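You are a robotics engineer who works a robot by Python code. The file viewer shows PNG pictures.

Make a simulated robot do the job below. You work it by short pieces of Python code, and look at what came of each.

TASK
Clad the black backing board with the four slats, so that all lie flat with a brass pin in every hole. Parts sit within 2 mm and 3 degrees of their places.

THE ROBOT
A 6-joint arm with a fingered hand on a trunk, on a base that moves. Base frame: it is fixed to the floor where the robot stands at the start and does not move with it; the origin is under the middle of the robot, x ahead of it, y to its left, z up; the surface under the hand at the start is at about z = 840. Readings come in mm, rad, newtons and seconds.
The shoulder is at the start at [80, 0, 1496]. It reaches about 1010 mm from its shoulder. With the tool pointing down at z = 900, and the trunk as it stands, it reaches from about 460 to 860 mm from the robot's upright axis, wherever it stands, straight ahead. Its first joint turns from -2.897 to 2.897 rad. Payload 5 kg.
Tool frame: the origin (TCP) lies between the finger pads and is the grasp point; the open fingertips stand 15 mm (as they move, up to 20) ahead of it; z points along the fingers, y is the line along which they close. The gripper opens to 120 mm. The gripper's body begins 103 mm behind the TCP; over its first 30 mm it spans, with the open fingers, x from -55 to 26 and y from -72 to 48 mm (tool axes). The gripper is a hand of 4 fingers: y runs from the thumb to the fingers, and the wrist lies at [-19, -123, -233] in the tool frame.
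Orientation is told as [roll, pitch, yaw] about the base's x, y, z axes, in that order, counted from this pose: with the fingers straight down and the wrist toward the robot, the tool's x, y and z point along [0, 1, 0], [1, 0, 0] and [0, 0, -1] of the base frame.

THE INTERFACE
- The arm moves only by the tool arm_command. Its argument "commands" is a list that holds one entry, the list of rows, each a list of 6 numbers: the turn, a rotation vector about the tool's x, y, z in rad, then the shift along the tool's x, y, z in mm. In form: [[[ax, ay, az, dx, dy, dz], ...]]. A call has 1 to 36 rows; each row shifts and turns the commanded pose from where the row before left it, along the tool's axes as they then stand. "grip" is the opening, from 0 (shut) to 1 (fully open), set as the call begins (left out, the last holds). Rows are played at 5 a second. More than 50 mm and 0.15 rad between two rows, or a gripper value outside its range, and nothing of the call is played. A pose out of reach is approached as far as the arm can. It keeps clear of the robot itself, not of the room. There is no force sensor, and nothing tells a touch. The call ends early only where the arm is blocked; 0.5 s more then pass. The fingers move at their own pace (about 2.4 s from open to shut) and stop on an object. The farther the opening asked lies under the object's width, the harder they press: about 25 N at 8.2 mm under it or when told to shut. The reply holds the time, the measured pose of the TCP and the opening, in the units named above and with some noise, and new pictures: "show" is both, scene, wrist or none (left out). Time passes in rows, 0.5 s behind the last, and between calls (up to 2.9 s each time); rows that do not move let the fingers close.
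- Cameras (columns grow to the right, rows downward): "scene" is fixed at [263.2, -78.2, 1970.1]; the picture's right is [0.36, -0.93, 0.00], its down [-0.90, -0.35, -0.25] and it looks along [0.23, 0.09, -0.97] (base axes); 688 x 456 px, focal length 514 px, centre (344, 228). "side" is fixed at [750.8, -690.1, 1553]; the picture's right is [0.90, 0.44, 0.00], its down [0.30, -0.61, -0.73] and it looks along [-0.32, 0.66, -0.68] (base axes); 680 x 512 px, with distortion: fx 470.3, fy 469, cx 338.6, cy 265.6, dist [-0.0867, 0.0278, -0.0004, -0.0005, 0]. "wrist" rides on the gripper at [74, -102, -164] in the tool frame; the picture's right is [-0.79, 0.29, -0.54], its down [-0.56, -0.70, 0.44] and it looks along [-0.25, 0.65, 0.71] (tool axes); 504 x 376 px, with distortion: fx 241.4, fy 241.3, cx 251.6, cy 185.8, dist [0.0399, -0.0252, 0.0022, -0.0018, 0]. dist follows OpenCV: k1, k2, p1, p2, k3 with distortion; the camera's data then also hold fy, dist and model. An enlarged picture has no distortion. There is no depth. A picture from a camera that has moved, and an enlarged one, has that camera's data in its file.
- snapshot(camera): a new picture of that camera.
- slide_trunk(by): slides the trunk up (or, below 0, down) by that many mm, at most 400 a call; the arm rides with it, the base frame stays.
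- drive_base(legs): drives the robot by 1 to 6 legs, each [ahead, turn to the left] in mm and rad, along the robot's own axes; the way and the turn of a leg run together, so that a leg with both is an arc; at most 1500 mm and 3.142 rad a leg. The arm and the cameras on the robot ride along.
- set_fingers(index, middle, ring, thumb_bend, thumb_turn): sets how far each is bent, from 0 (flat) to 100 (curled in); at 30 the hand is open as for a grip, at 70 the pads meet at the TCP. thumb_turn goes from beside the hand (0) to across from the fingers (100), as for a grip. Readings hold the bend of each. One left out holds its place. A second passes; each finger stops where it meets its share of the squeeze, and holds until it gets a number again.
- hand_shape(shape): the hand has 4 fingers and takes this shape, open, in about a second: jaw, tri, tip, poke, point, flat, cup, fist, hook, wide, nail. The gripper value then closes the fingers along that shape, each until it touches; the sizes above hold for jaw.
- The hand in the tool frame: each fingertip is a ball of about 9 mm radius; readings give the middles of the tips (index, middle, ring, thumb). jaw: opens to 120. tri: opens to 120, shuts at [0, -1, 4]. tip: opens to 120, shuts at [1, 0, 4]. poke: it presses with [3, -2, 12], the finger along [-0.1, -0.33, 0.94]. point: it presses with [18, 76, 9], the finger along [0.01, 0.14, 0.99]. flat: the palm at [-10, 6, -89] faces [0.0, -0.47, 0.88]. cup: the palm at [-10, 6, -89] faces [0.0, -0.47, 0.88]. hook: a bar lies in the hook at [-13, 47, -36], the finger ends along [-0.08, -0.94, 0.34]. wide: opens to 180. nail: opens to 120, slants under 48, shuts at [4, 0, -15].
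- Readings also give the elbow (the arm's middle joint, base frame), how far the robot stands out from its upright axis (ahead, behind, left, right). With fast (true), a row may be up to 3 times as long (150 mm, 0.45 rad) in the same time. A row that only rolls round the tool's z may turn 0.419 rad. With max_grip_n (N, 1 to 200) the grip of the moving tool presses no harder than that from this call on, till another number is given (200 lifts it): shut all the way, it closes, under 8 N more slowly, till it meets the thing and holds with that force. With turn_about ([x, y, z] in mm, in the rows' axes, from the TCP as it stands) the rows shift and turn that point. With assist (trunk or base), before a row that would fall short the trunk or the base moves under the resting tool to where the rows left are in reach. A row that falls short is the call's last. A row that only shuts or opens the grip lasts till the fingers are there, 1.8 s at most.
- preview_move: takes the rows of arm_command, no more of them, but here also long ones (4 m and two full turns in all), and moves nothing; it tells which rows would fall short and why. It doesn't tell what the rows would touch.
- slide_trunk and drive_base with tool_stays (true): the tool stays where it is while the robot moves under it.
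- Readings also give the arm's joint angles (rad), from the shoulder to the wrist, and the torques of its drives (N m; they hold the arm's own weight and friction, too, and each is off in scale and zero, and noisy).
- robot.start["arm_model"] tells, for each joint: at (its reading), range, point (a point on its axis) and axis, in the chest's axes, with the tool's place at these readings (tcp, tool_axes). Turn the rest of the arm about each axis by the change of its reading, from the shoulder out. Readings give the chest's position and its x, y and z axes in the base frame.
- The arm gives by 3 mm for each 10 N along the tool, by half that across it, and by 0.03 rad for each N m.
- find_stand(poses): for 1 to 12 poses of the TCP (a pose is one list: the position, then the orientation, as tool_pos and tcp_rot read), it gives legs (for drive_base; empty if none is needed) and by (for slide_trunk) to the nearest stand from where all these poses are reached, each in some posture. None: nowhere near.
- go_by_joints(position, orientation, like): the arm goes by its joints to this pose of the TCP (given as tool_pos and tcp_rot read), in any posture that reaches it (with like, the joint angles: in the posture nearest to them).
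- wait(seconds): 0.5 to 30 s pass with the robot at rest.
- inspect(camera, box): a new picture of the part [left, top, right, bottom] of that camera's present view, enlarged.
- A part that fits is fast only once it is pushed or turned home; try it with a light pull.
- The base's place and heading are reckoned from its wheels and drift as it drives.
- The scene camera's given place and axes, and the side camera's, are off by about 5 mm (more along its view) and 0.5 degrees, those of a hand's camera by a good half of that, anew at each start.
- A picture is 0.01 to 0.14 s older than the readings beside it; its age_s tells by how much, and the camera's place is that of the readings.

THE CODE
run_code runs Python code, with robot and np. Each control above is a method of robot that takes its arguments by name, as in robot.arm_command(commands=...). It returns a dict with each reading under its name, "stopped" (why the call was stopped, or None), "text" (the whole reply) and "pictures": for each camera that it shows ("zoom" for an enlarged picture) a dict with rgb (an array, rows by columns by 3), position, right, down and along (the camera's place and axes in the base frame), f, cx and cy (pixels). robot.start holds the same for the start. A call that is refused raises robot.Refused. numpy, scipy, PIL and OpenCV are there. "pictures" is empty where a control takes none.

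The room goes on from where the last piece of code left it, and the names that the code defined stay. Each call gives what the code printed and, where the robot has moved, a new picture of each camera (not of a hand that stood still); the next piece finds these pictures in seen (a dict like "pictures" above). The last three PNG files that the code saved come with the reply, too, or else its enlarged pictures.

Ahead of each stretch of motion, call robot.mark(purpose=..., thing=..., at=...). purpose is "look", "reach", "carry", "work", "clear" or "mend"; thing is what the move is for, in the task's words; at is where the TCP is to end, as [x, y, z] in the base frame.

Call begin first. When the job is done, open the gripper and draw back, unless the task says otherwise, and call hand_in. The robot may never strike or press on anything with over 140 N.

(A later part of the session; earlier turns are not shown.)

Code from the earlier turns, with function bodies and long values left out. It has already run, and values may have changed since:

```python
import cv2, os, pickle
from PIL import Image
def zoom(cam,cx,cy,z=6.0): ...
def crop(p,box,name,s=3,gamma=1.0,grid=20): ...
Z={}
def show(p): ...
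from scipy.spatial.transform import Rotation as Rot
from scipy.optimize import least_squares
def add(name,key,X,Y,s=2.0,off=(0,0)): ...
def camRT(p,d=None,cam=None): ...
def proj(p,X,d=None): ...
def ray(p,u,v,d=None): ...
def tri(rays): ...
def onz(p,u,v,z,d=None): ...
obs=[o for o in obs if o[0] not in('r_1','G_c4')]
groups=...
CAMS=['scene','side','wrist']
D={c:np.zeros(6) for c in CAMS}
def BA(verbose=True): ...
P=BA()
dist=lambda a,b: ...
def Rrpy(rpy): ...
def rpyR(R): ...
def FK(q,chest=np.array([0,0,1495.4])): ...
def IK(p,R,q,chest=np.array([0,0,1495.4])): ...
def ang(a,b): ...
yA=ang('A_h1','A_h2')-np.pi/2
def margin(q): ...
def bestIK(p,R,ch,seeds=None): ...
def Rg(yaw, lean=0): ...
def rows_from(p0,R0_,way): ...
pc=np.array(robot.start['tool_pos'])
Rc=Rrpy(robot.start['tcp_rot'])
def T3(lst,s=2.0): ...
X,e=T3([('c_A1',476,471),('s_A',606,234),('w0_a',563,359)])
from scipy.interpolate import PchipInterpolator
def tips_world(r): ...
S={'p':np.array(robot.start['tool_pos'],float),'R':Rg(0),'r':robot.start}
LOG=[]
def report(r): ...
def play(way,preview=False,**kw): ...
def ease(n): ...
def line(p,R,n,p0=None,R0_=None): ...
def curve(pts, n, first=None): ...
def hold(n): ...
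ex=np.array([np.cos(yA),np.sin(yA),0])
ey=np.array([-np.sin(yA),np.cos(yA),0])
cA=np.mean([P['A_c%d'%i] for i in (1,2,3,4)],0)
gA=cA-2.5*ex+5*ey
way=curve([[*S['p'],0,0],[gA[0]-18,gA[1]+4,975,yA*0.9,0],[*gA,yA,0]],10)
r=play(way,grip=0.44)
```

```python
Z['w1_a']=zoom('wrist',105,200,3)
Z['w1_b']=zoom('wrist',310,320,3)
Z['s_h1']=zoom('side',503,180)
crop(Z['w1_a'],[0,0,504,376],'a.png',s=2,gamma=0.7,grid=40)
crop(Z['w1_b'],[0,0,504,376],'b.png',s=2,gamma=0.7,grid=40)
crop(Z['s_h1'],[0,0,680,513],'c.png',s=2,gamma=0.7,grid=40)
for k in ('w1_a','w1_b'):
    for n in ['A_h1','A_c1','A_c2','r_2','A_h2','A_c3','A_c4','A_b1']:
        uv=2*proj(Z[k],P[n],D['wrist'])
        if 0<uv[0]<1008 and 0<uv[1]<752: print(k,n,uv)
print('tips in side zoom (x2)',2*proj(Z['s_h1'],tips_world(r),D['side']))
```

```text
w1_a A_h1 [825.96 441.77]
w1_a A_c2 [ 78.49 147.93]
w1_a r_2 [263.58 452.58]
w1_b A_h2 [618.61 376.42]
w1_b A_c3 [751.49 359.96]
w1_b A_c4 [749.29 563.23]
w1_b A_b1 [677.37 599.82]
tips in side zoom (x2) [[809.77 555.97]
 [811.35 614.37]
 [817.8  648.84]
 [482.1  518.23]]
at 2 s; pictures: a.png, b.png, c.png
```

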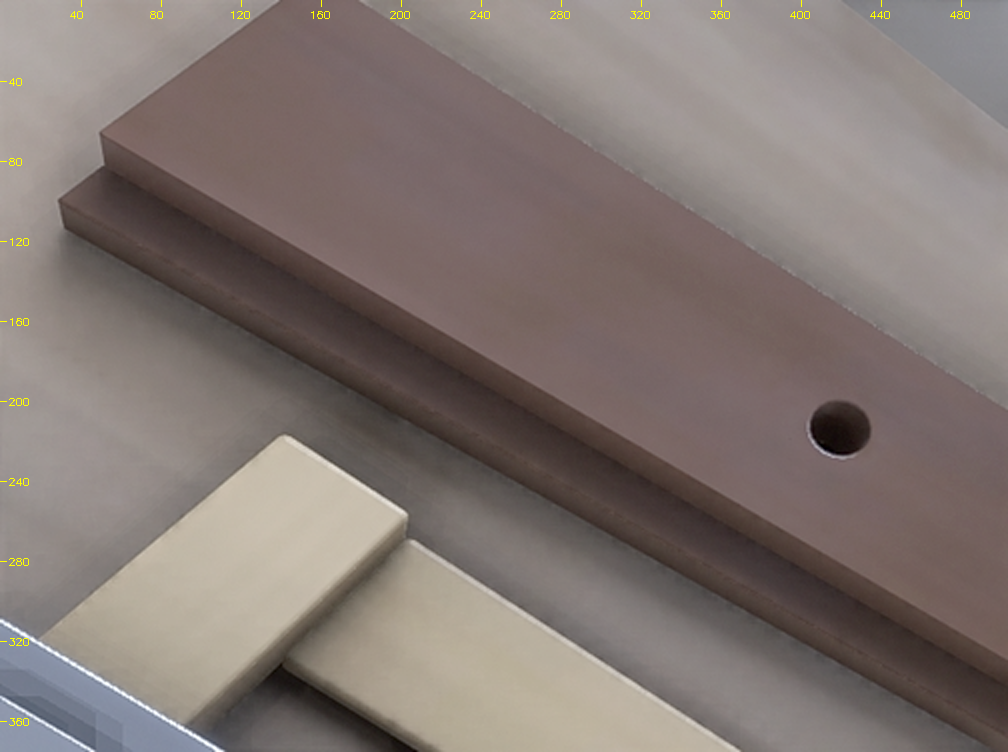

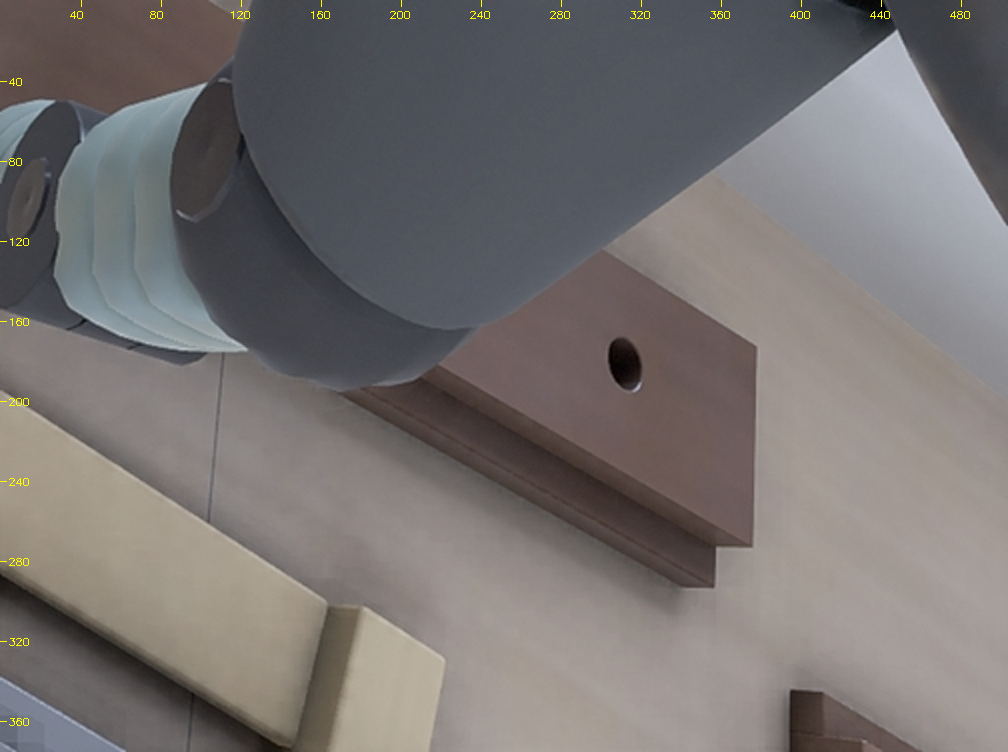

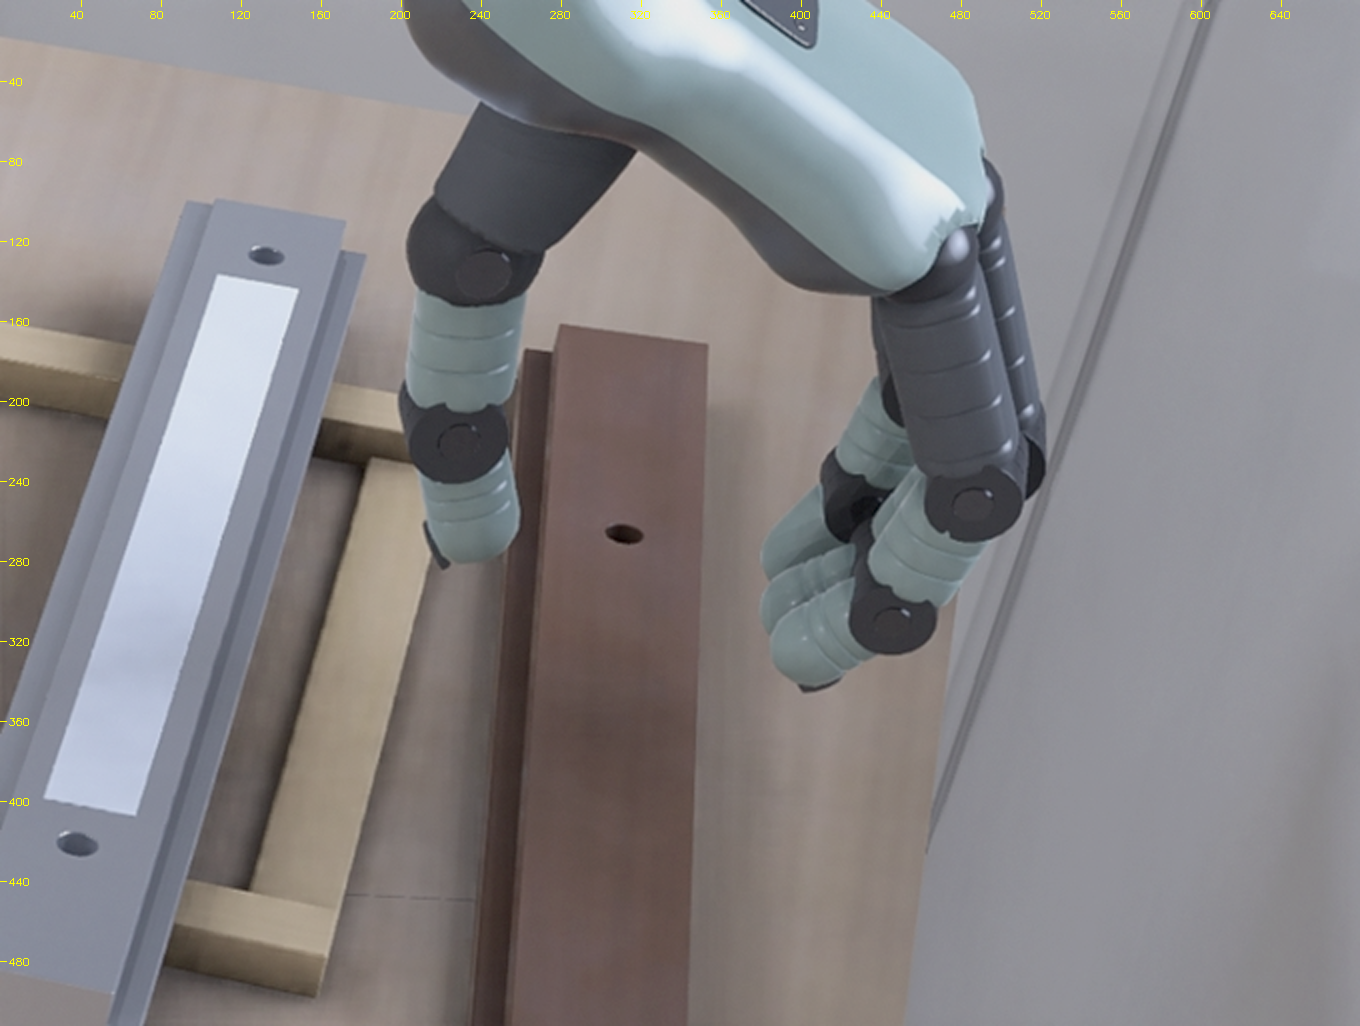

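```python
for n,x,y in [('A_h1',839,428),('A_c2',100,132),('A_t1',59,200),('r_2',284,435)]: add(n,'w1_a',x,y)
for n,x,y in [('A_h2',625,364),('A_c3',756,347),('A_c4',753,546),('A_b1',684,587),('B_t',822,692)]: add(n,'w1_b',x,y)
VIEW={'w0':robot.start,'w1':r}   # readings belonging to each hand view
tipobs=[('w0',3,'s_h0',313,560),('w0',2,'s_h0',931,731),('w1',3,'s_h1',474,520),('w1',2,'s_h1',812,645)]
DV={}
def adjpic(p,v,e):
    # hand picture with the tool pose corrected by e (shift, turn about the TCP)
    t=np.array(VIEW[v]['tool_pos']); Q=Rot.from_rotvec(e[3:]).as_matrix(); q=dict(p)
    q['position']=t+e[:3]+Q@(np.array(p['position'])-t)
    for k in ('right','down','along'): q[k]=Q@np.array(p[k])
    return q
SC=np.array([1,1,1,1e-3,1e-3,1e-3])
def BA(verbose=True,vsig=None):
    vs=list(VIEW); nv=len(vs)
    names=list(dict.fromkeys(o[0] for o in obs)); names=[n for n in names if sum(o[0]==n for o in obs)>1]
    idx={n:i for i,n in enumerate(names)}
    X0=np.array([tri([ray(Z[o[2]],o[3],o[4],D[o[1]]) for o in obs if o[0]==n])[0] for n in names])
    bykey={}
    for o in obs:
        if o[0] in idx: bykey.setdefault((o[1],o[2]),[]).append(o)
    N=18+6*nv
    def res(x,show=False):
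        d={c:x[6*i:6*i+6]*SC for i,c in enumerate(CAMS)}
        e={v:x[18+6*i:24+6*i]*SC for i,v in enumerate(vs)}
        X=x[N:].reshape(-1,3); r=[]
        for (c,k),os_ in bykey.items():
            p=Z[k] if c!='wrist' else adjpic(Z[k],k.split('_')[0],e[k.split('_')[0]])
            rr=proj(p,X[[idx[o[0]] for o in os_]],d[c])-np.array([o[3:5] for o in os_])
            r.append((rr/0.5).ravel())
            if show and (c=='wrist' or np.abs(rr).max()>0.9): print(k,[(o[0],np.round(a,1).tolist()) for o,a in zip(os_,rr)])
        for v,i,k,X_,Y_ in tipobs:
            t=np.array(VIEW[v]['tool_pos']); w=t+e[v][:3]+Rot.from_rotvec(e[v][3:]).apply(tips_world(VIEW[v])[i]-t)
            rr=proj(Z[k],w,d['side' if k[0]=='s' else 'scene'])-np.array([X_+.5,Y_+.5])/2; r.append(rr/2.0)
            if show: print('tip',v,i,rr)
        for i,c in enumerate(CAMS):
            r.append(x[6*i:6*i+6]/(np.array([3,3,5,5,5,5.])*(0.6 if c=='wrist' else 1)))
        for i,v in enumerate(vs): r.append(x[18+6*i:24+6*i]/(vsig or {}).get(v,np.array([.4,.4,.4,2.5,2.5,2.5])))
        for g,ns in groups.items():
            z=X[[idx[n] for n in ns if n in idx],2]; r.append((z-z.mean())/0.15)
        return np.concatenate(r)
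    x0=np.concatenate([np.concatenate([D[c]/SC for c in CAMS]),np.zeros(6*nv),X0.ravel()])
    s=least_squares(res,x0,loss='soft_l1',f_scale=2)
    for i,c in enumerate(CAMS): D[c]=s.x[6*i:6*i+6]*SC
    for i,v in enumerate(vs): DV[v]=s.x[18+6*i:24+6*i]*SC
    if verbose:
        print('cams\n',s.x[:N].reshape(-1,6)); res(s.x,True)
    return {n:s.x[N:].reshape(-1,3)[idx[n]] for n in names}
Pold=P; P=BA()
for n in ['A_h1','A_h2','p4L','p4R','t_spot1','A_b1','D_h1']: print(n,P[n],P[n]-Pold[n])
```

```text
cams
 [[-3.92 -0.12 -2.72  4.66 -5.58  5.74]
 [-0.5  -0.26 -0.56 -1.   -2.23  1.62]
 [-0.7  -0.45  0.72 -2.69 -1.98  0.39]
 [ 0.52 -0.09  0.14 -0.28 -3.79  0.  ]
 [-0.47  0.04 -0.16 -0.85  0.47  0.92]]
w0_a [('A_h1', [-0.2, -0.1]), ('A_c1', [-0.1, -0.1]), ('A_c2', [0.1, 0.2]), ('G_h1', [0.2, -0.3]), ('G_w1', [-0.3, -0.2]), ('G_w2', [0.2, 0.2]), ('r_2', [-0.1, -0.2])]
w0_b [('B_h1', [-0.5, -0.1]), ('B_h2', [-0.1, -0.1]), ('B_c3', [-0.4, -0.2]), ('B_c4', [-0.1, 0.8]), ('t_spot1', [0.5, 0.3]), ('t_spot2', [0.5, -0.0]), ('bc_FL', [0.5, -0.4])]
w1_a [('A_h1', [0.1, -0.1]), ('A_c2', [0.0, 0.2]), ('A_t1', [-0.1, 0.1]), ('r_2', [-0.0, 0.0])]
w1_b [('A_h2', [-0.2, -0.3]), ('A_c3', [-0.1, 0.1]), ('A_c4', [0.1, 0.6]), ('A_b1', [-0.3, -0.3]), ('B_t', [0.2, 0.1])]
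tip w0 3 [ 3.81 -1.86]
tip w0 2 [ 0.09 -1.41]
tip w1 3 [-0.98  0.71]
tip w1 2 [-2.4   3.33]
A_h1 [669.56 479.95 857.13] [1.28 1.02 0.69]
A_h2 [707.39 273.11 857.18] [1.14 0.74 0.74]
p4L [409.2   39.2  887.36] [0.69 0.97 0.7 ]
p4R [ 430.69 -169.95  887.3 ] [0.56 0.73 0.69]
t_spot1 [596.32  72.37 841.46] [0.96 0.84 0.63]
A_b1 [689.48 234.42 841.75] [1.08 0.69 0.79]
D_h1 [ 595.17 -337.41  857.15] [0.66 0.34 0.69]
at 2 s; pictures: none, as the robot has not moved
```

```python
yA=ang('A_h1','A_h2')-np.pi/2
ex=np.array([np.cos(yA),np.sin(yA),0]); ey=np.array([-np.sin(yA),np.cos(yA),0])
cA=np.mean([P['A_c%d'%i] for i in (1,2,3,4)],0)
gA=cA+0.5*ex+5*ey; gA[2]=859.9; leanA=0.068; print(gA,np.degrees(yA))
r=play(line(gA,Rg(yA,leanA),5))
print(tips_world(r))
r=play(hold(3),grip=0.0)
print(tips_world(r))
Z['s_h2']=zoom('side',503,190)
Z['w2_a']=zoom('wrist',100,150,3)
Z['w2_b']=zoom('wrist',300,300,3)
crop(Z['s_h2'],[0,0,680,513],'a.png',s=2,gamma=0.7,grid=40)
crop(Z['w2_a'],[0,0,504,376],'b.png',s=2,gamma=0.7,grid=40)
crop(Z['w2_b'],[0,0,504,376],'c.png',s=2,gamma=0.7,grid=40)
```

```text
[682.61 410.85 859.9 ] 10.363483590042724
t 3.9 stopped None pos [681.9, 411.3, 860.6] rot [-0.003, 0.07, 0.181] w 53.0
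  meas-cmd [-0.71  0.45  0.7 ] mrad [-3.3   1.43  0.33]
  tips [[8.2, 35.3, 4.7], [-14.5, 35.9, 5.4], [-36.3, 36.0, 0.2], [0.6, -35.8, 2.8]] bend [52.0, 52.0, 52.0, 52.0, 100.0]
  q [-0.641, 0.75, 0.0, 0.564, -0.339, -0.817, 0.628] tau [1.54, 30.24, 3.29, 11.95, -0.31, 1.03, -0.11] chest [-0.3, 0.0, 1495.4] base [-5.1, -1.6, 0.006]
[[714.74 425.63 853.42]
 [719.37 403.4  852.75]
 [723.75 382.06 857.99]
 [646.47 405.42 860.31]]
t 5.8 stopped None pos [683.3, 411.8, 860.0] rot [-0.001, 0.071, 0.186] w 28.1
  meas-cmd [0.69 0.95 0.1 ] mrad [-1.53  2.77  5.19]
  tips [[7.2, 23.0, 4.7], [-14.9, 21.8, 4.3], [-36.0, 20.8, 0.2], [0.1, -26.8, 3.7]] bend [61.0, 61.0, 62.0, 59.0, 100.0]
  q [-0.639, 0.75, 0.0, 0.567, -0.335, -0.819, 0.621] tau [2.12, 30.78, 3.63, 11.66, -0.04, 0.71, -0.09] chest [-0.5, 0.0, 1495.4] base [-5.1, -1.6, 0.006]
[[704.19 423.05 853.67]
 [707.13 401.12 854.18]
 [710.34 380.26 858.36]
 [656.75 406.9  858.21]]
at 6 s; pictures: scene, wrist, side, a.png, b.png, c.png
```

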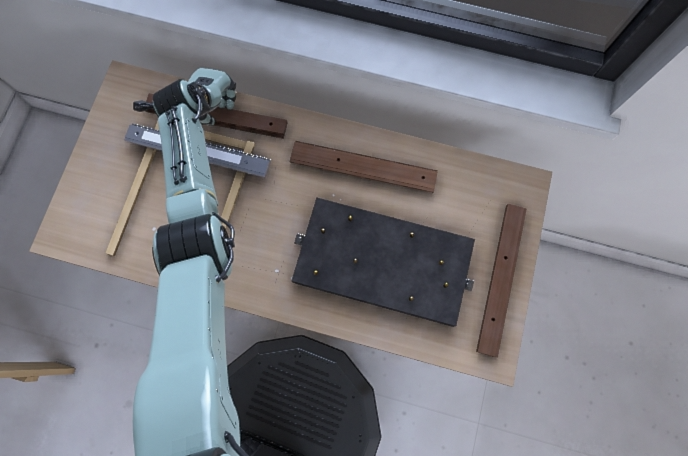

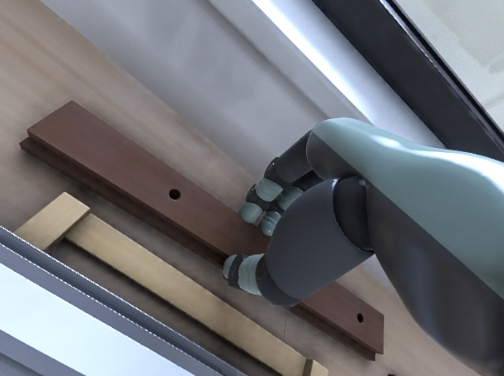

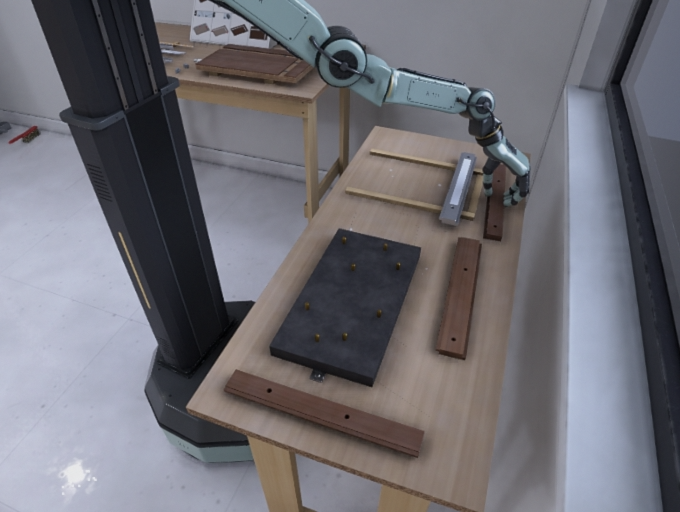

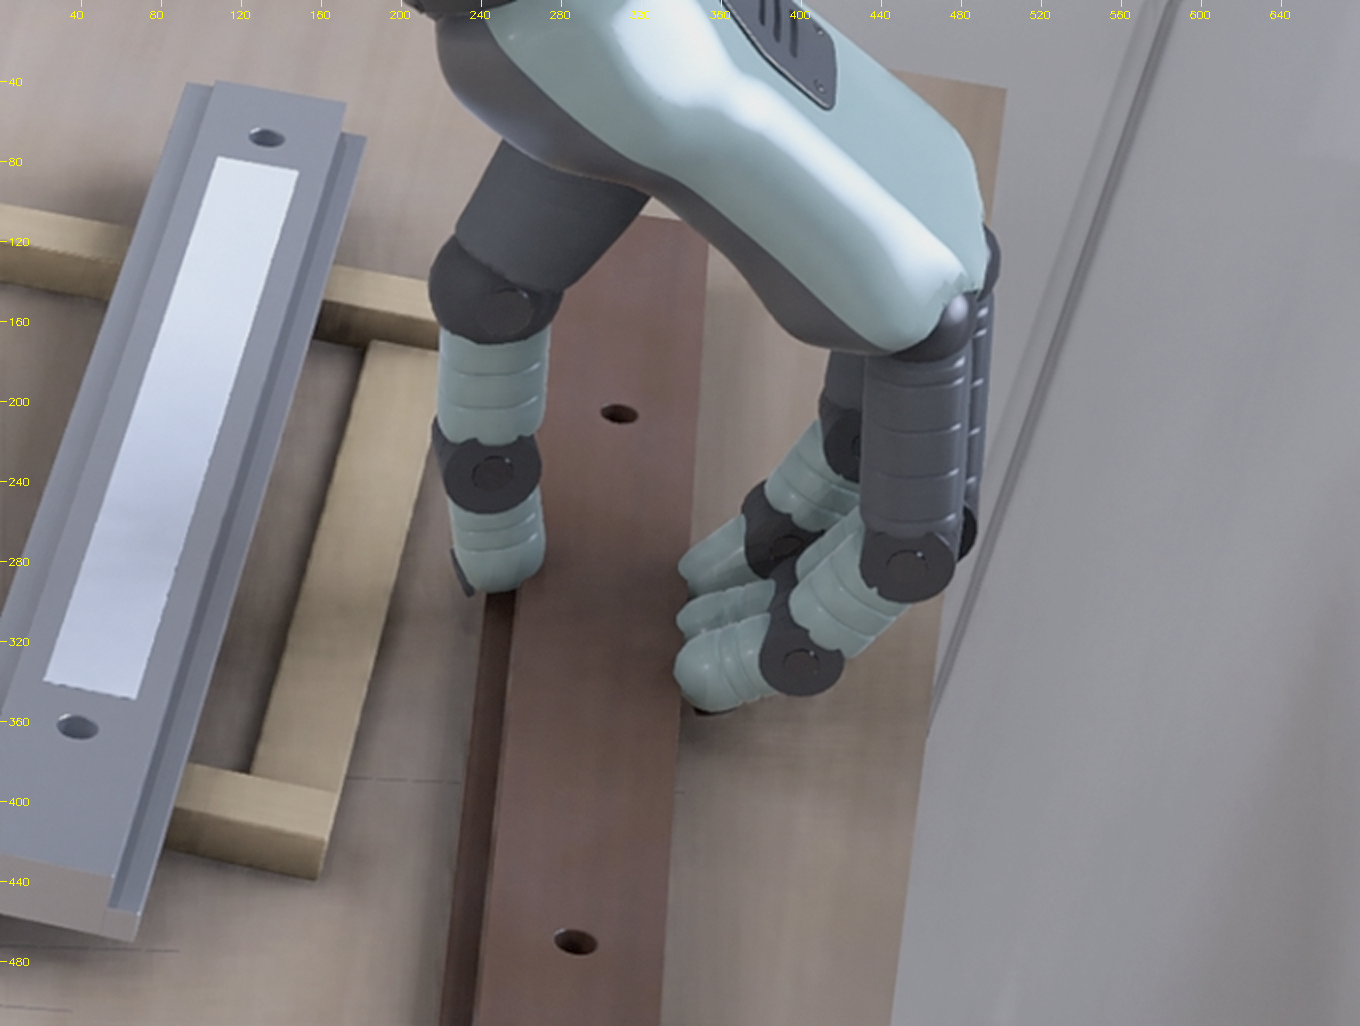

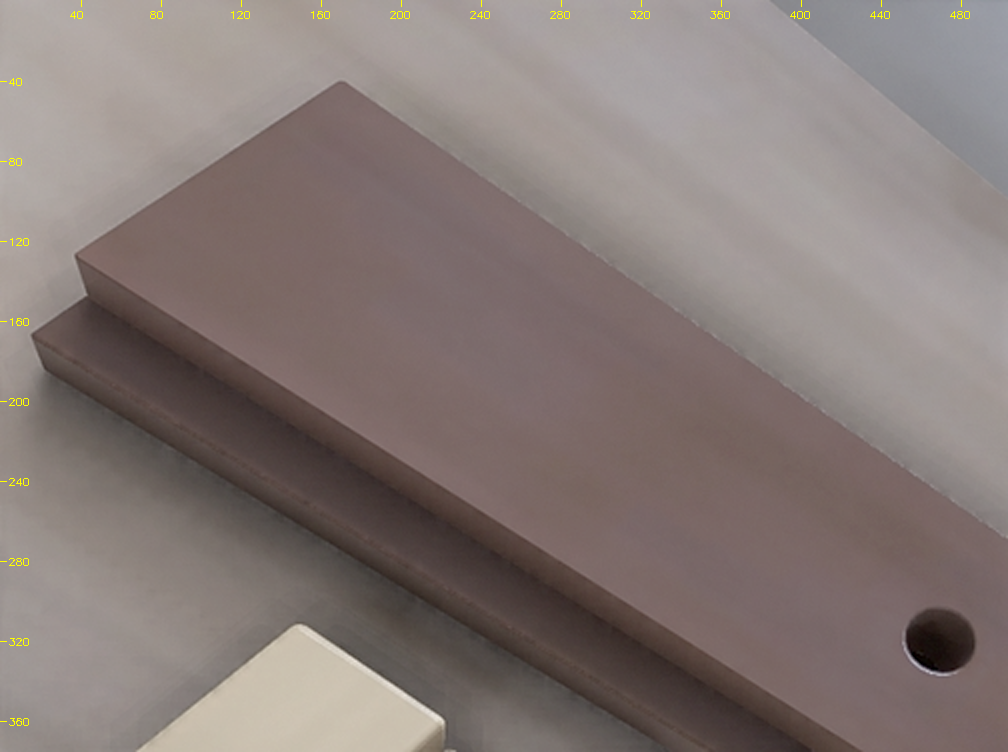

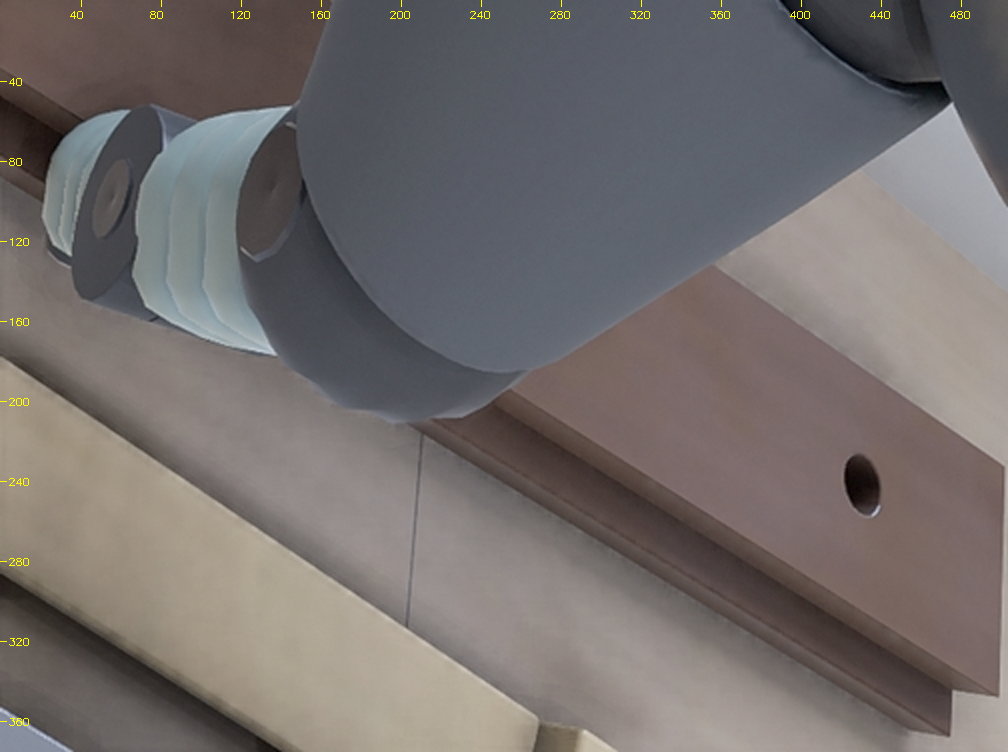

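```python
robot.mark(purpose='carry',thing='first slat (dark, tongue only)',at=[424.0,-72.0,890.0])
r=play(line(S['p']+[0,0,28],S['R'],5))
Z['s_h3']=zoom('side',503,190)
Z['w3_a']=zoom('wrist',100,150,3)
Z['w3_b']=zoom('wrist',310,300,3)
crop(Z['s_h3'],[0,0,680,513],'a.png',s=2,gamma=0.7,grid=40)
crop(Z['w3_a'],[0,0,504,376],'b.png',s=2,gamma=0.7,grid=40)
crop(Z['w3_b'],[0,0,504,376],'c.png',s=2,gamma=0.7,grid=40)
```

```text
t 7.2 stopped None pos [682.1, 412.4, 887.1] rot [-0.002, 0.069, 0.182] w 20.1
  meas-cmd [-0.51  1.55 -0.8 ] mrad [-2.14  0.62  1.26]
  tips [[8.3, 18.7, 5.1], [-14.6, 18.2, 3.5], [-34.3, 17.9, -0.6], [0.2, -20.9, 2.9]] bend [65.0, 65.0, 65.0, 62.0, 100.0]
  q [-0.642, 0.707, 0.0, 0.733, -0.307, -0.934, 0.579] tau [1.73, 32.54, 3.58, 12.64, -0.27, 1.01, -0.19] chest [0.1, 0.3, 1495.4] base [-5.1, -1.6, 0.006]
at 7 s; pictures: scene, wrist, side, a.png, b.png, c.png
```

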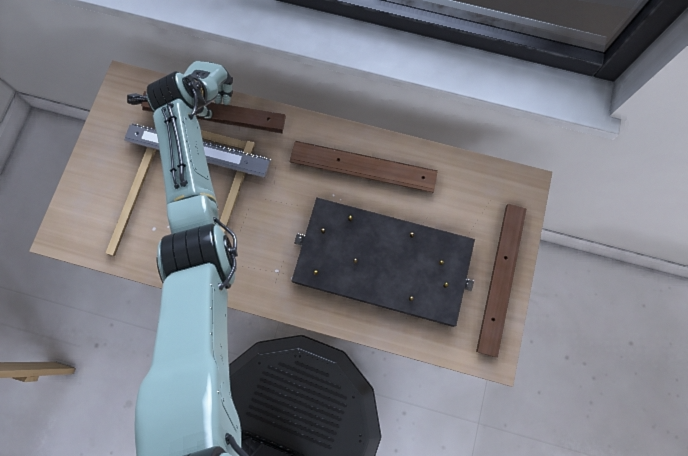

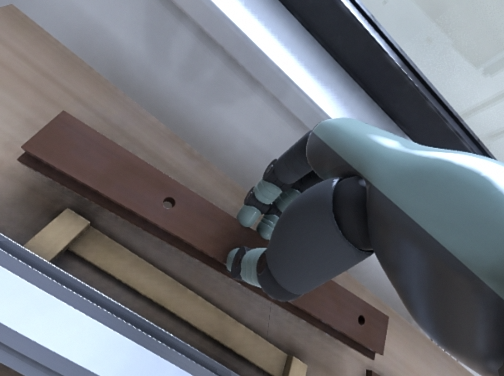

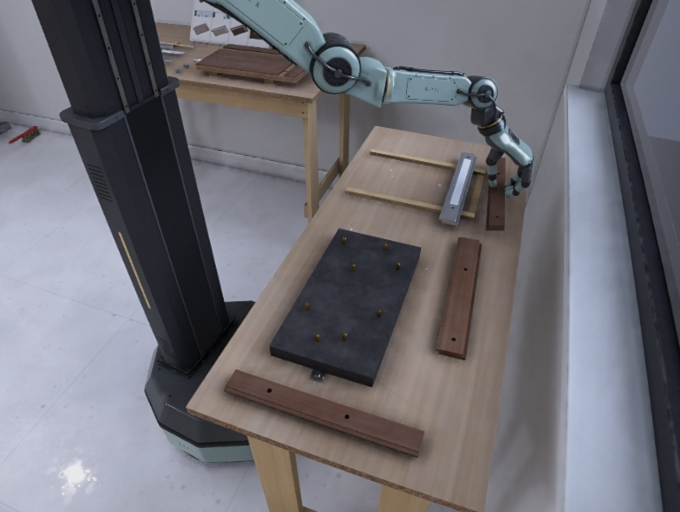

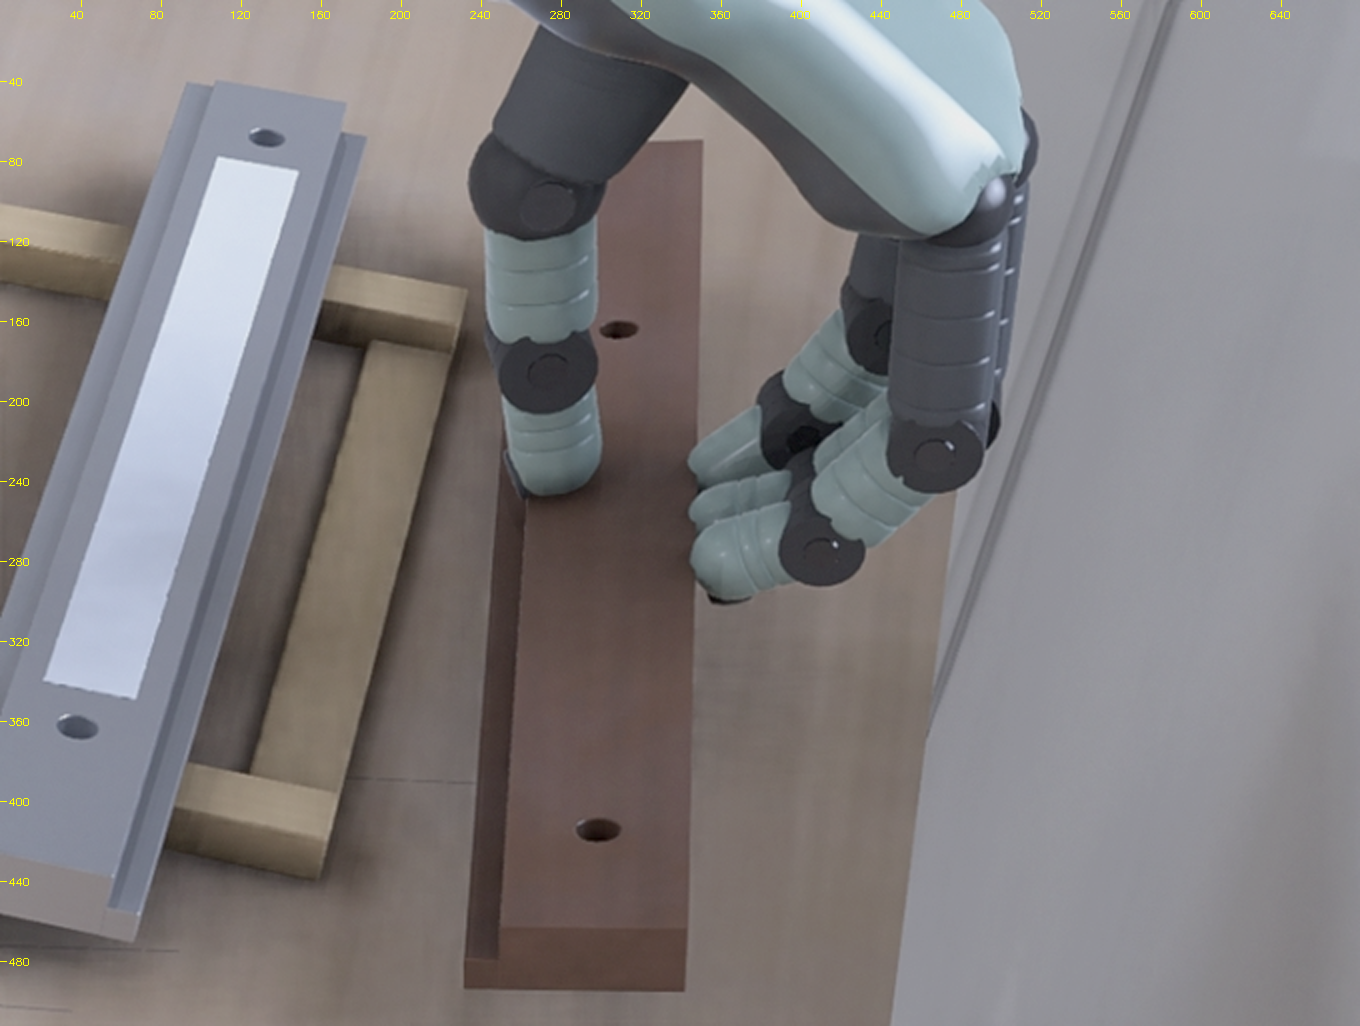

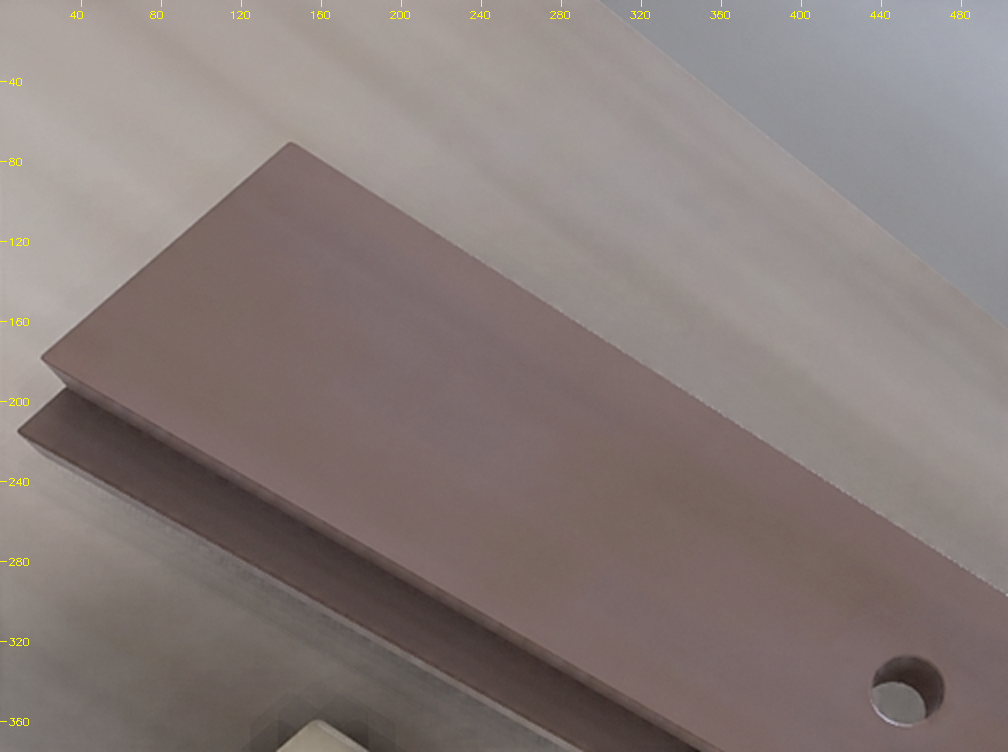

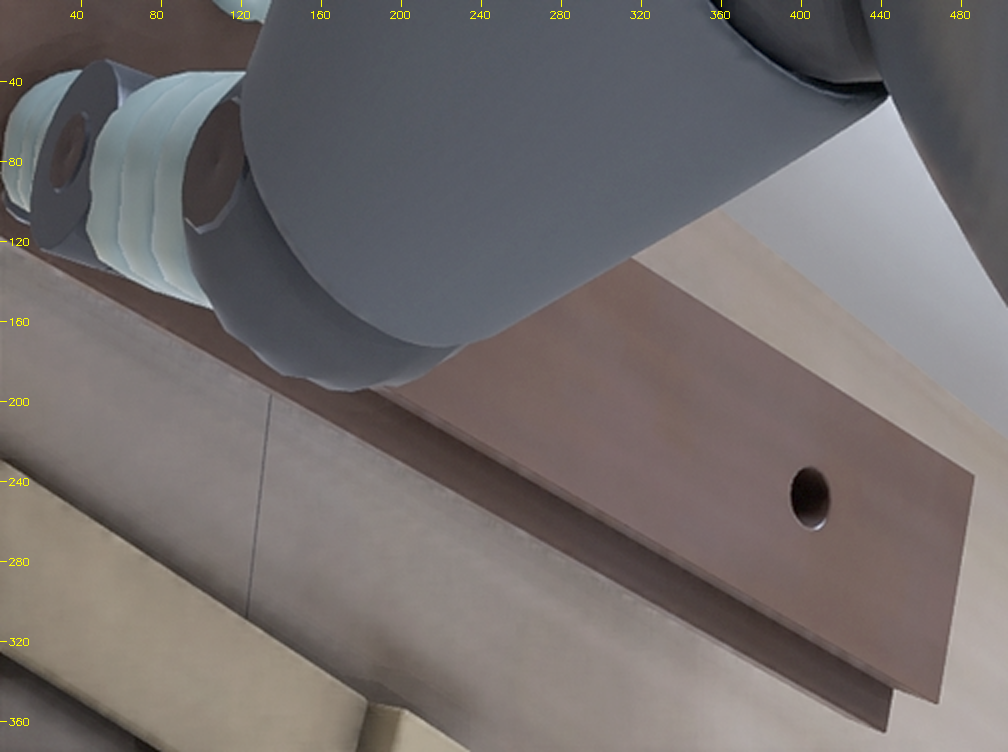

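```python
camof=lambda k:{'c':'scene','s':'side','w':'wrist'}[k[0]]
def fitpose(model,ob,x0=None,show=True,wsig=1.5,c0=None,dv=None):
    # model: name->point (as first measured); ob: (name,key,X,Y) in 2x display px. returns shift, rotvec about c0
    c0=np.mean(list(model.values()),0) if c0 is None else c0
    def res(x):
        Q=Rot.from_rotvec(x[3:6]).as_matrix(); out=[]
        for n,k,X,Y in ob:
            w=c0+x[:3]+Q@(model[n]-c0); d=D[camof(k)]
            if k[0]=='w': d=d+x[6:]*SC
            out.append((proj(Z[k],w,d)-np.array([X+.5,Y+.5])/2)/0.5)
        out.append(x[6:]/np.array([.8,.8,.8,3,3,3])/wsig)
        return np.concatenate(out)
    s=least_squares(res,np.concatenate([np.zeros(6) if x0 is None else x0,np.zeros(6)]),loss='soft_l1',f_scale=2)
    x=s.x; Q=Rot.from_rotvec(x[3:6]).as_matrix()
    if show: print('shift',x[:3],'rot deg',np.degrees(x[3:6]),'wrist adj',x[6:],'res px',np.round(res(x)[:-6]*0.5,1))
    return (lambda p:c0+x[:3]+(np.asarray(p)-c0)@Q.T),Q,x
MA={n:P[n].copy() for n in P if n.startswith('A_')}
ob=[('A_c1','w3_a',291,142),('A_c2','w3_a',41,357),('A_t1','w3_a',18,431),('A_h1','w3_a',907,690),('A_h2','w3_b',810,498),('A_c3','w3_b',974,476),('A_c4','w3_b',938,703),
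('A_h1','s_h3',619,329),('A_h2','s_h3',598,830),('A_c1','s_h3',703,140),('A_c3','s_h3',687,928),('A_c4','s_h3',501,927),('A_b1','s_h3',464,988),('A_b2','s_h3',685,991)]
f,Q,x=fitpose(MA,ob,c0=cA)
print({n:f(p) for n,p in MA.items()})
def inslat(w,x,Q,c0,ex,ey): 
    l=(w-c0-x[:3])@Q; return np.stack([l@ex,l@ey,l[:,2]],1)
print('tips in slat frame (across, along, up from top)\n',inslat(tips_world(LOG[-1]),x,Q,cA,ex,ey))
ob=[('A_c1','w2_a',342,80),('A_c2','w2_a',75,256),('A_t1','w2_a',31,335),('A_h1','w2_a',939,641),('A_h2','w2_b',863,485),('A_c3','w2_b',1004,466),('A_c4','w2_b',999,696),
('A_h1','s_h2',619,413),('A_h2','s_h2',576,942)]
f2,Q2,x2=fitpose(MA,ob,c0=cA)
print('before lift\n',inslat(tips_world(LOG[-2]),x2,Q2,cA,ex,ey))
print(2*proj(Z['s_h2'],tips_world(LOG[-2]),D['side']),2*proj(Z['s_h3'],tips_world(LOG[-1]),D['side']))
```

```text
shift [-6.56  0.3  24.04] rot deg [  0.26 -11.18   0.14] wrist adj [-0.24 -0.48 -1.33  2.75 -0.68  1.58] res px [-0.2  0.   0.1  0.   0.   0.   0.1 -0.2  0.1 -0.5 -0.3  0.1  0.2  0.5  0.   0.3 -0.   0.2 -0.  -0.3 -0.1 -0.2 -0.1  0.   0.1  0.   0.2  0.1]
{'A_h1': array([663.03, 480.23, 878.88]), 'A_h2': array([700.74, 273.47, 885.37]), 'A_c1': array([663.1 , 576.3 , 879.38]), 'A_c2': array([628.91, 569.95, 872.51]), 'A_c3': array([723.92, 242.59, 889.78]), 'A_c4': array([689.89, 235.76, 882.92]), 'A_t1': array([624.  , 568.87, 862.95]), 'A_b1': array([686.28, 234.81, 866.6 ]), 'A_b2': array([727.3 , 242.8 , 874.59])}
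tips in slat frame (across, along, up from top)
 [[ 24.49  13.46  -4.81]
 [ 24.34  -9.48  -3.79]
 [ 25.03 -29.28  -0.31]
 [-13.22   5.16   7.33]]
shift [-2.57  0.    0.38] rot deg [ 0.22 -1.06 -0.84] wrist adj [-0.4   0.1  -1.28  1.2   0.63  0.58] res px [-0.6  0.3 -0.1 -0.4  0.2  0.4  0.5 -0.3 -0.2 -0.5  0.1  0.5 -0.   0.2  0.1  0.   0.   0. ]
before lift
 [[ 26.18  13.04  -4.32]
 [ 25.46  -9.08  -3.79]
 [ 25.25 -30.18   0.41]
 [-23.18   4.96   1.15]]
[[722.23 590.03]
 [716.55 641.57]
 [717.08 678.63]
 [501.88 557.05]] [[727.91 481.56]
 [726.76 530.36]
 [730.36 563.33]
 [551.63 455.53]]
at 7 s; pictures: none, as the robot has not moved
```

```python
def overlay(key,pts,name,rad=9,s=2,gamma=0.7,segs=(),d=None):
    p=Z[key]; d=D[camof(key)] if d is None else d
    im=(np.clip(p['rgb']/255.,0,1)**gamma*255).astype(np.uint8)
    im=cv2.resize(im,None,fx=s,fy=s,interpolation=cv2.INTER_CUBIC)
    R,C=camRT(p,d)
    for w in pts:
        v=(w-C)/np.linalg.norm(w-C); a=np.cross(v,[0.3,0.2,1]); a/=np.linalg.norm(a); b=np.cross(v,a)
        t=np.linspace(0,2*np.pi,48)[:,None]
        uv=proj(p,w+rad*(np.cos(t)*a+np.sin(t)*b),d)*s-0.5
        cv2.polylines(im,[np.round(uv*16).astype(np.int32)],True,(255,0,0),1,cv2.LINE_AA,4)
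    for sg in segs:
        uv=proj(p,np.array(sg),d)*s-0.5
        cv2.polylines(im,[np.round(uv*16).astype(np.int32)],False,(255,255,0),1,cv2.LINE_AA,4)
    Image.fromarray(im).save(name)
Z['w3_t']=zoom('wrist',250,235,3.6)
Z['c_h3']=zoom('scene',225,100)
tw=tips_world(LOG[-1])
overlay('w3_t',tw,'a.png'); overlay('s_h3',tw,'b.png'); overlay('c_h3',tw,'c.png')
```

```text
at 7 s; pictures: a.png, b.png, c.png
```

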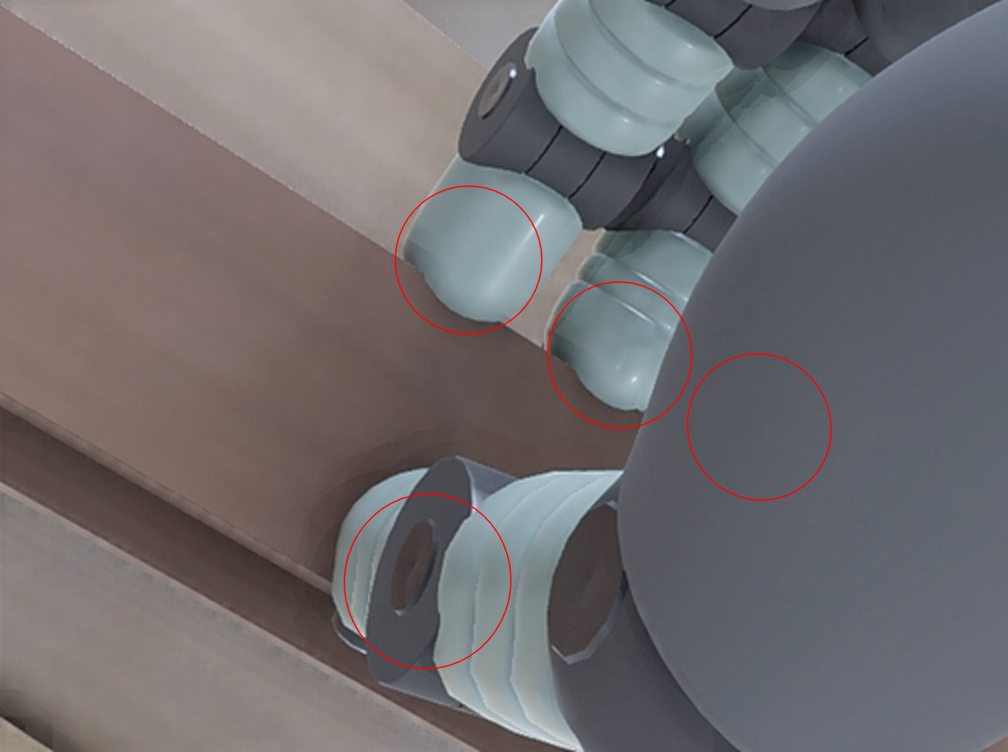

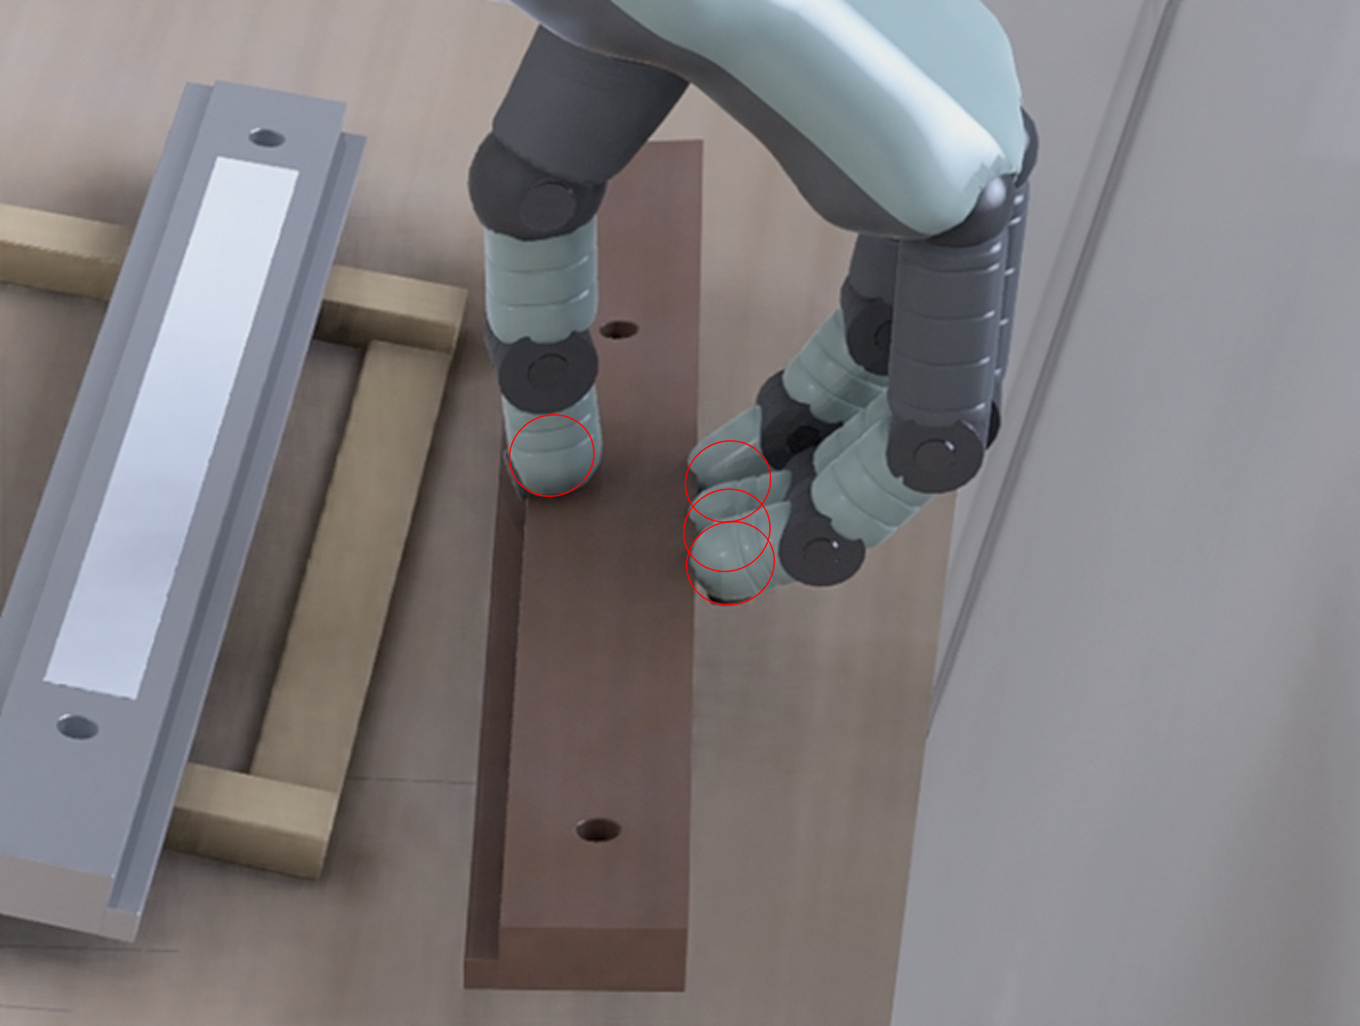

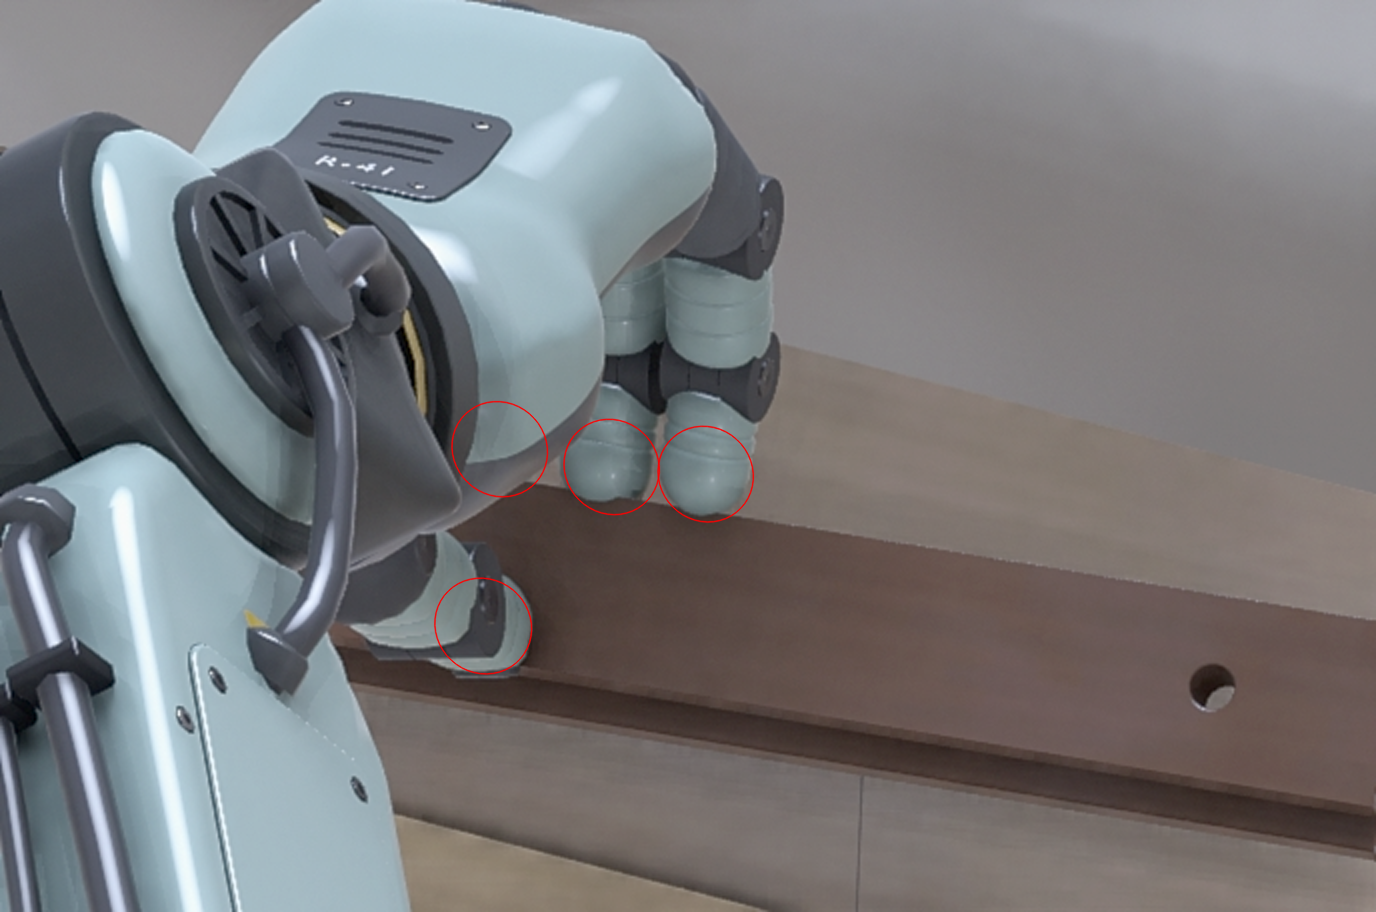

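```python
for lean in (0,-0.03,-0.055):
  for bx in (-110,-120,-125,-130,-135,-140):
    out=[]
    for z in (904,894,884):
        q,e=bestIK(np.array([426,-72,z],float),Rg(np.radians(185.9),lean),np.array([bx,0,1495.4+64]))
        out.append('%.2f %.2f %.2f e%.1f'%(q[3],q[5],q[6],e))
    print(lean,bx,' | '.join(out))
```

```text
0 -110 0.83 -2.03 2.95 e0.0 | 0.77 -1.99 2.96 e0.0 | 0.71 -1.94 2.96 e0.0
0 -120 0.75 -1.99 2.96 e0.0 | 0.69 -1.95 2.96 e0.0 | 0.62 -1.90 2.97 e0.0
0 -125 0.71 -1.97 2.96 e0.0 | 0.64 -1.93 2.97 e0.0 | 0.56 -1.87 2.97 e0.0
0 -130 0.66 -1.95 2.96 e0.0 | 0.59 -1.90 2.97 e0.0 | 0.49 -1.84 2.98 e0.0
0 -135 0.61 -1.93 2.97 e0.0 | 0.52 -1.87 2.97 e0.0 | 0.40 -1.79 2.98 e0.0
0 -140 0.55 -1.90 2.97 e0.0 | 0.44 -1.83 2.98 e0.0 | 0.21 -1.69 2.99 e0.5
-0.03 -110 0.75 -2.02 2.96 e0.0 | 0.69 -1.97 2.96 e0.0 | 0.62 -1.92 2.97 e0.0
-0.03 -120 0.67 -1.98 2.96 e0.0 | 0.59 -1.93 2.97 e0.0 | 0.50 -1.86 2.98 e0.0
-0.03 -125 0.62 -1.96 2.97 e0.0 | 0.53 -1.90 2.97 e0.0 | 0.41 -1.82 2.98 e0.0
-0.03 -130 0.56 -1.93 2.97 e0.0 | 0.45 -1.86 2.98 e0.0 | 0.21 -1.72 2.99 e0.3
-0.03 -135 0.49 -1.89 2.98 e0.0 | 0.34 -1.80 2.99 e0.0 | 0.21 -1.71 2.99 e3.3
-0.03 -140 0.39 -1.85 2.98 e0.0 | 0.21 -1.73 2.99 e1.9 | 0.21 -1.71 2.99 e6.3
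-0.055 -110 0.69 -2.01 2.96 e0.0 | 0.61 -1.96 2.97 e0.0 | 0.52 -1.90 2.98 e0.0
-0.055 -120 0.58 -1.96 2.97 e0.0 | 0.49 -1.90 2.98 e0.0 | 0.32 -1.80 2.99 e0.0
-0.055 -125 0.52 -1.93 2.97 e0.0 | 0.39 -1.85 2.98 e0.0 | 0.21 -1.73 3.00 e2.1
-0.055 -130 0.44 -1.89 2.98 e0.0 | 0.21 -1.75 2.99 e0.7 | 0.21 -1.73 2.99 e5.1
-0.055 -135 0.30 -1.82 2.99 e0.0 | 0.21 -1.75 2.99 e3.8 | 0.21 -1.73 2.99 e8.2
-0.055 -140 0.21 -1.77 2.99 e2.5 | 0.21 -1.75 2.99 e6.8 | 0.21 -1.72 2.99 e11.2
at 7 s; pictures: none, as the robot has not moved
```

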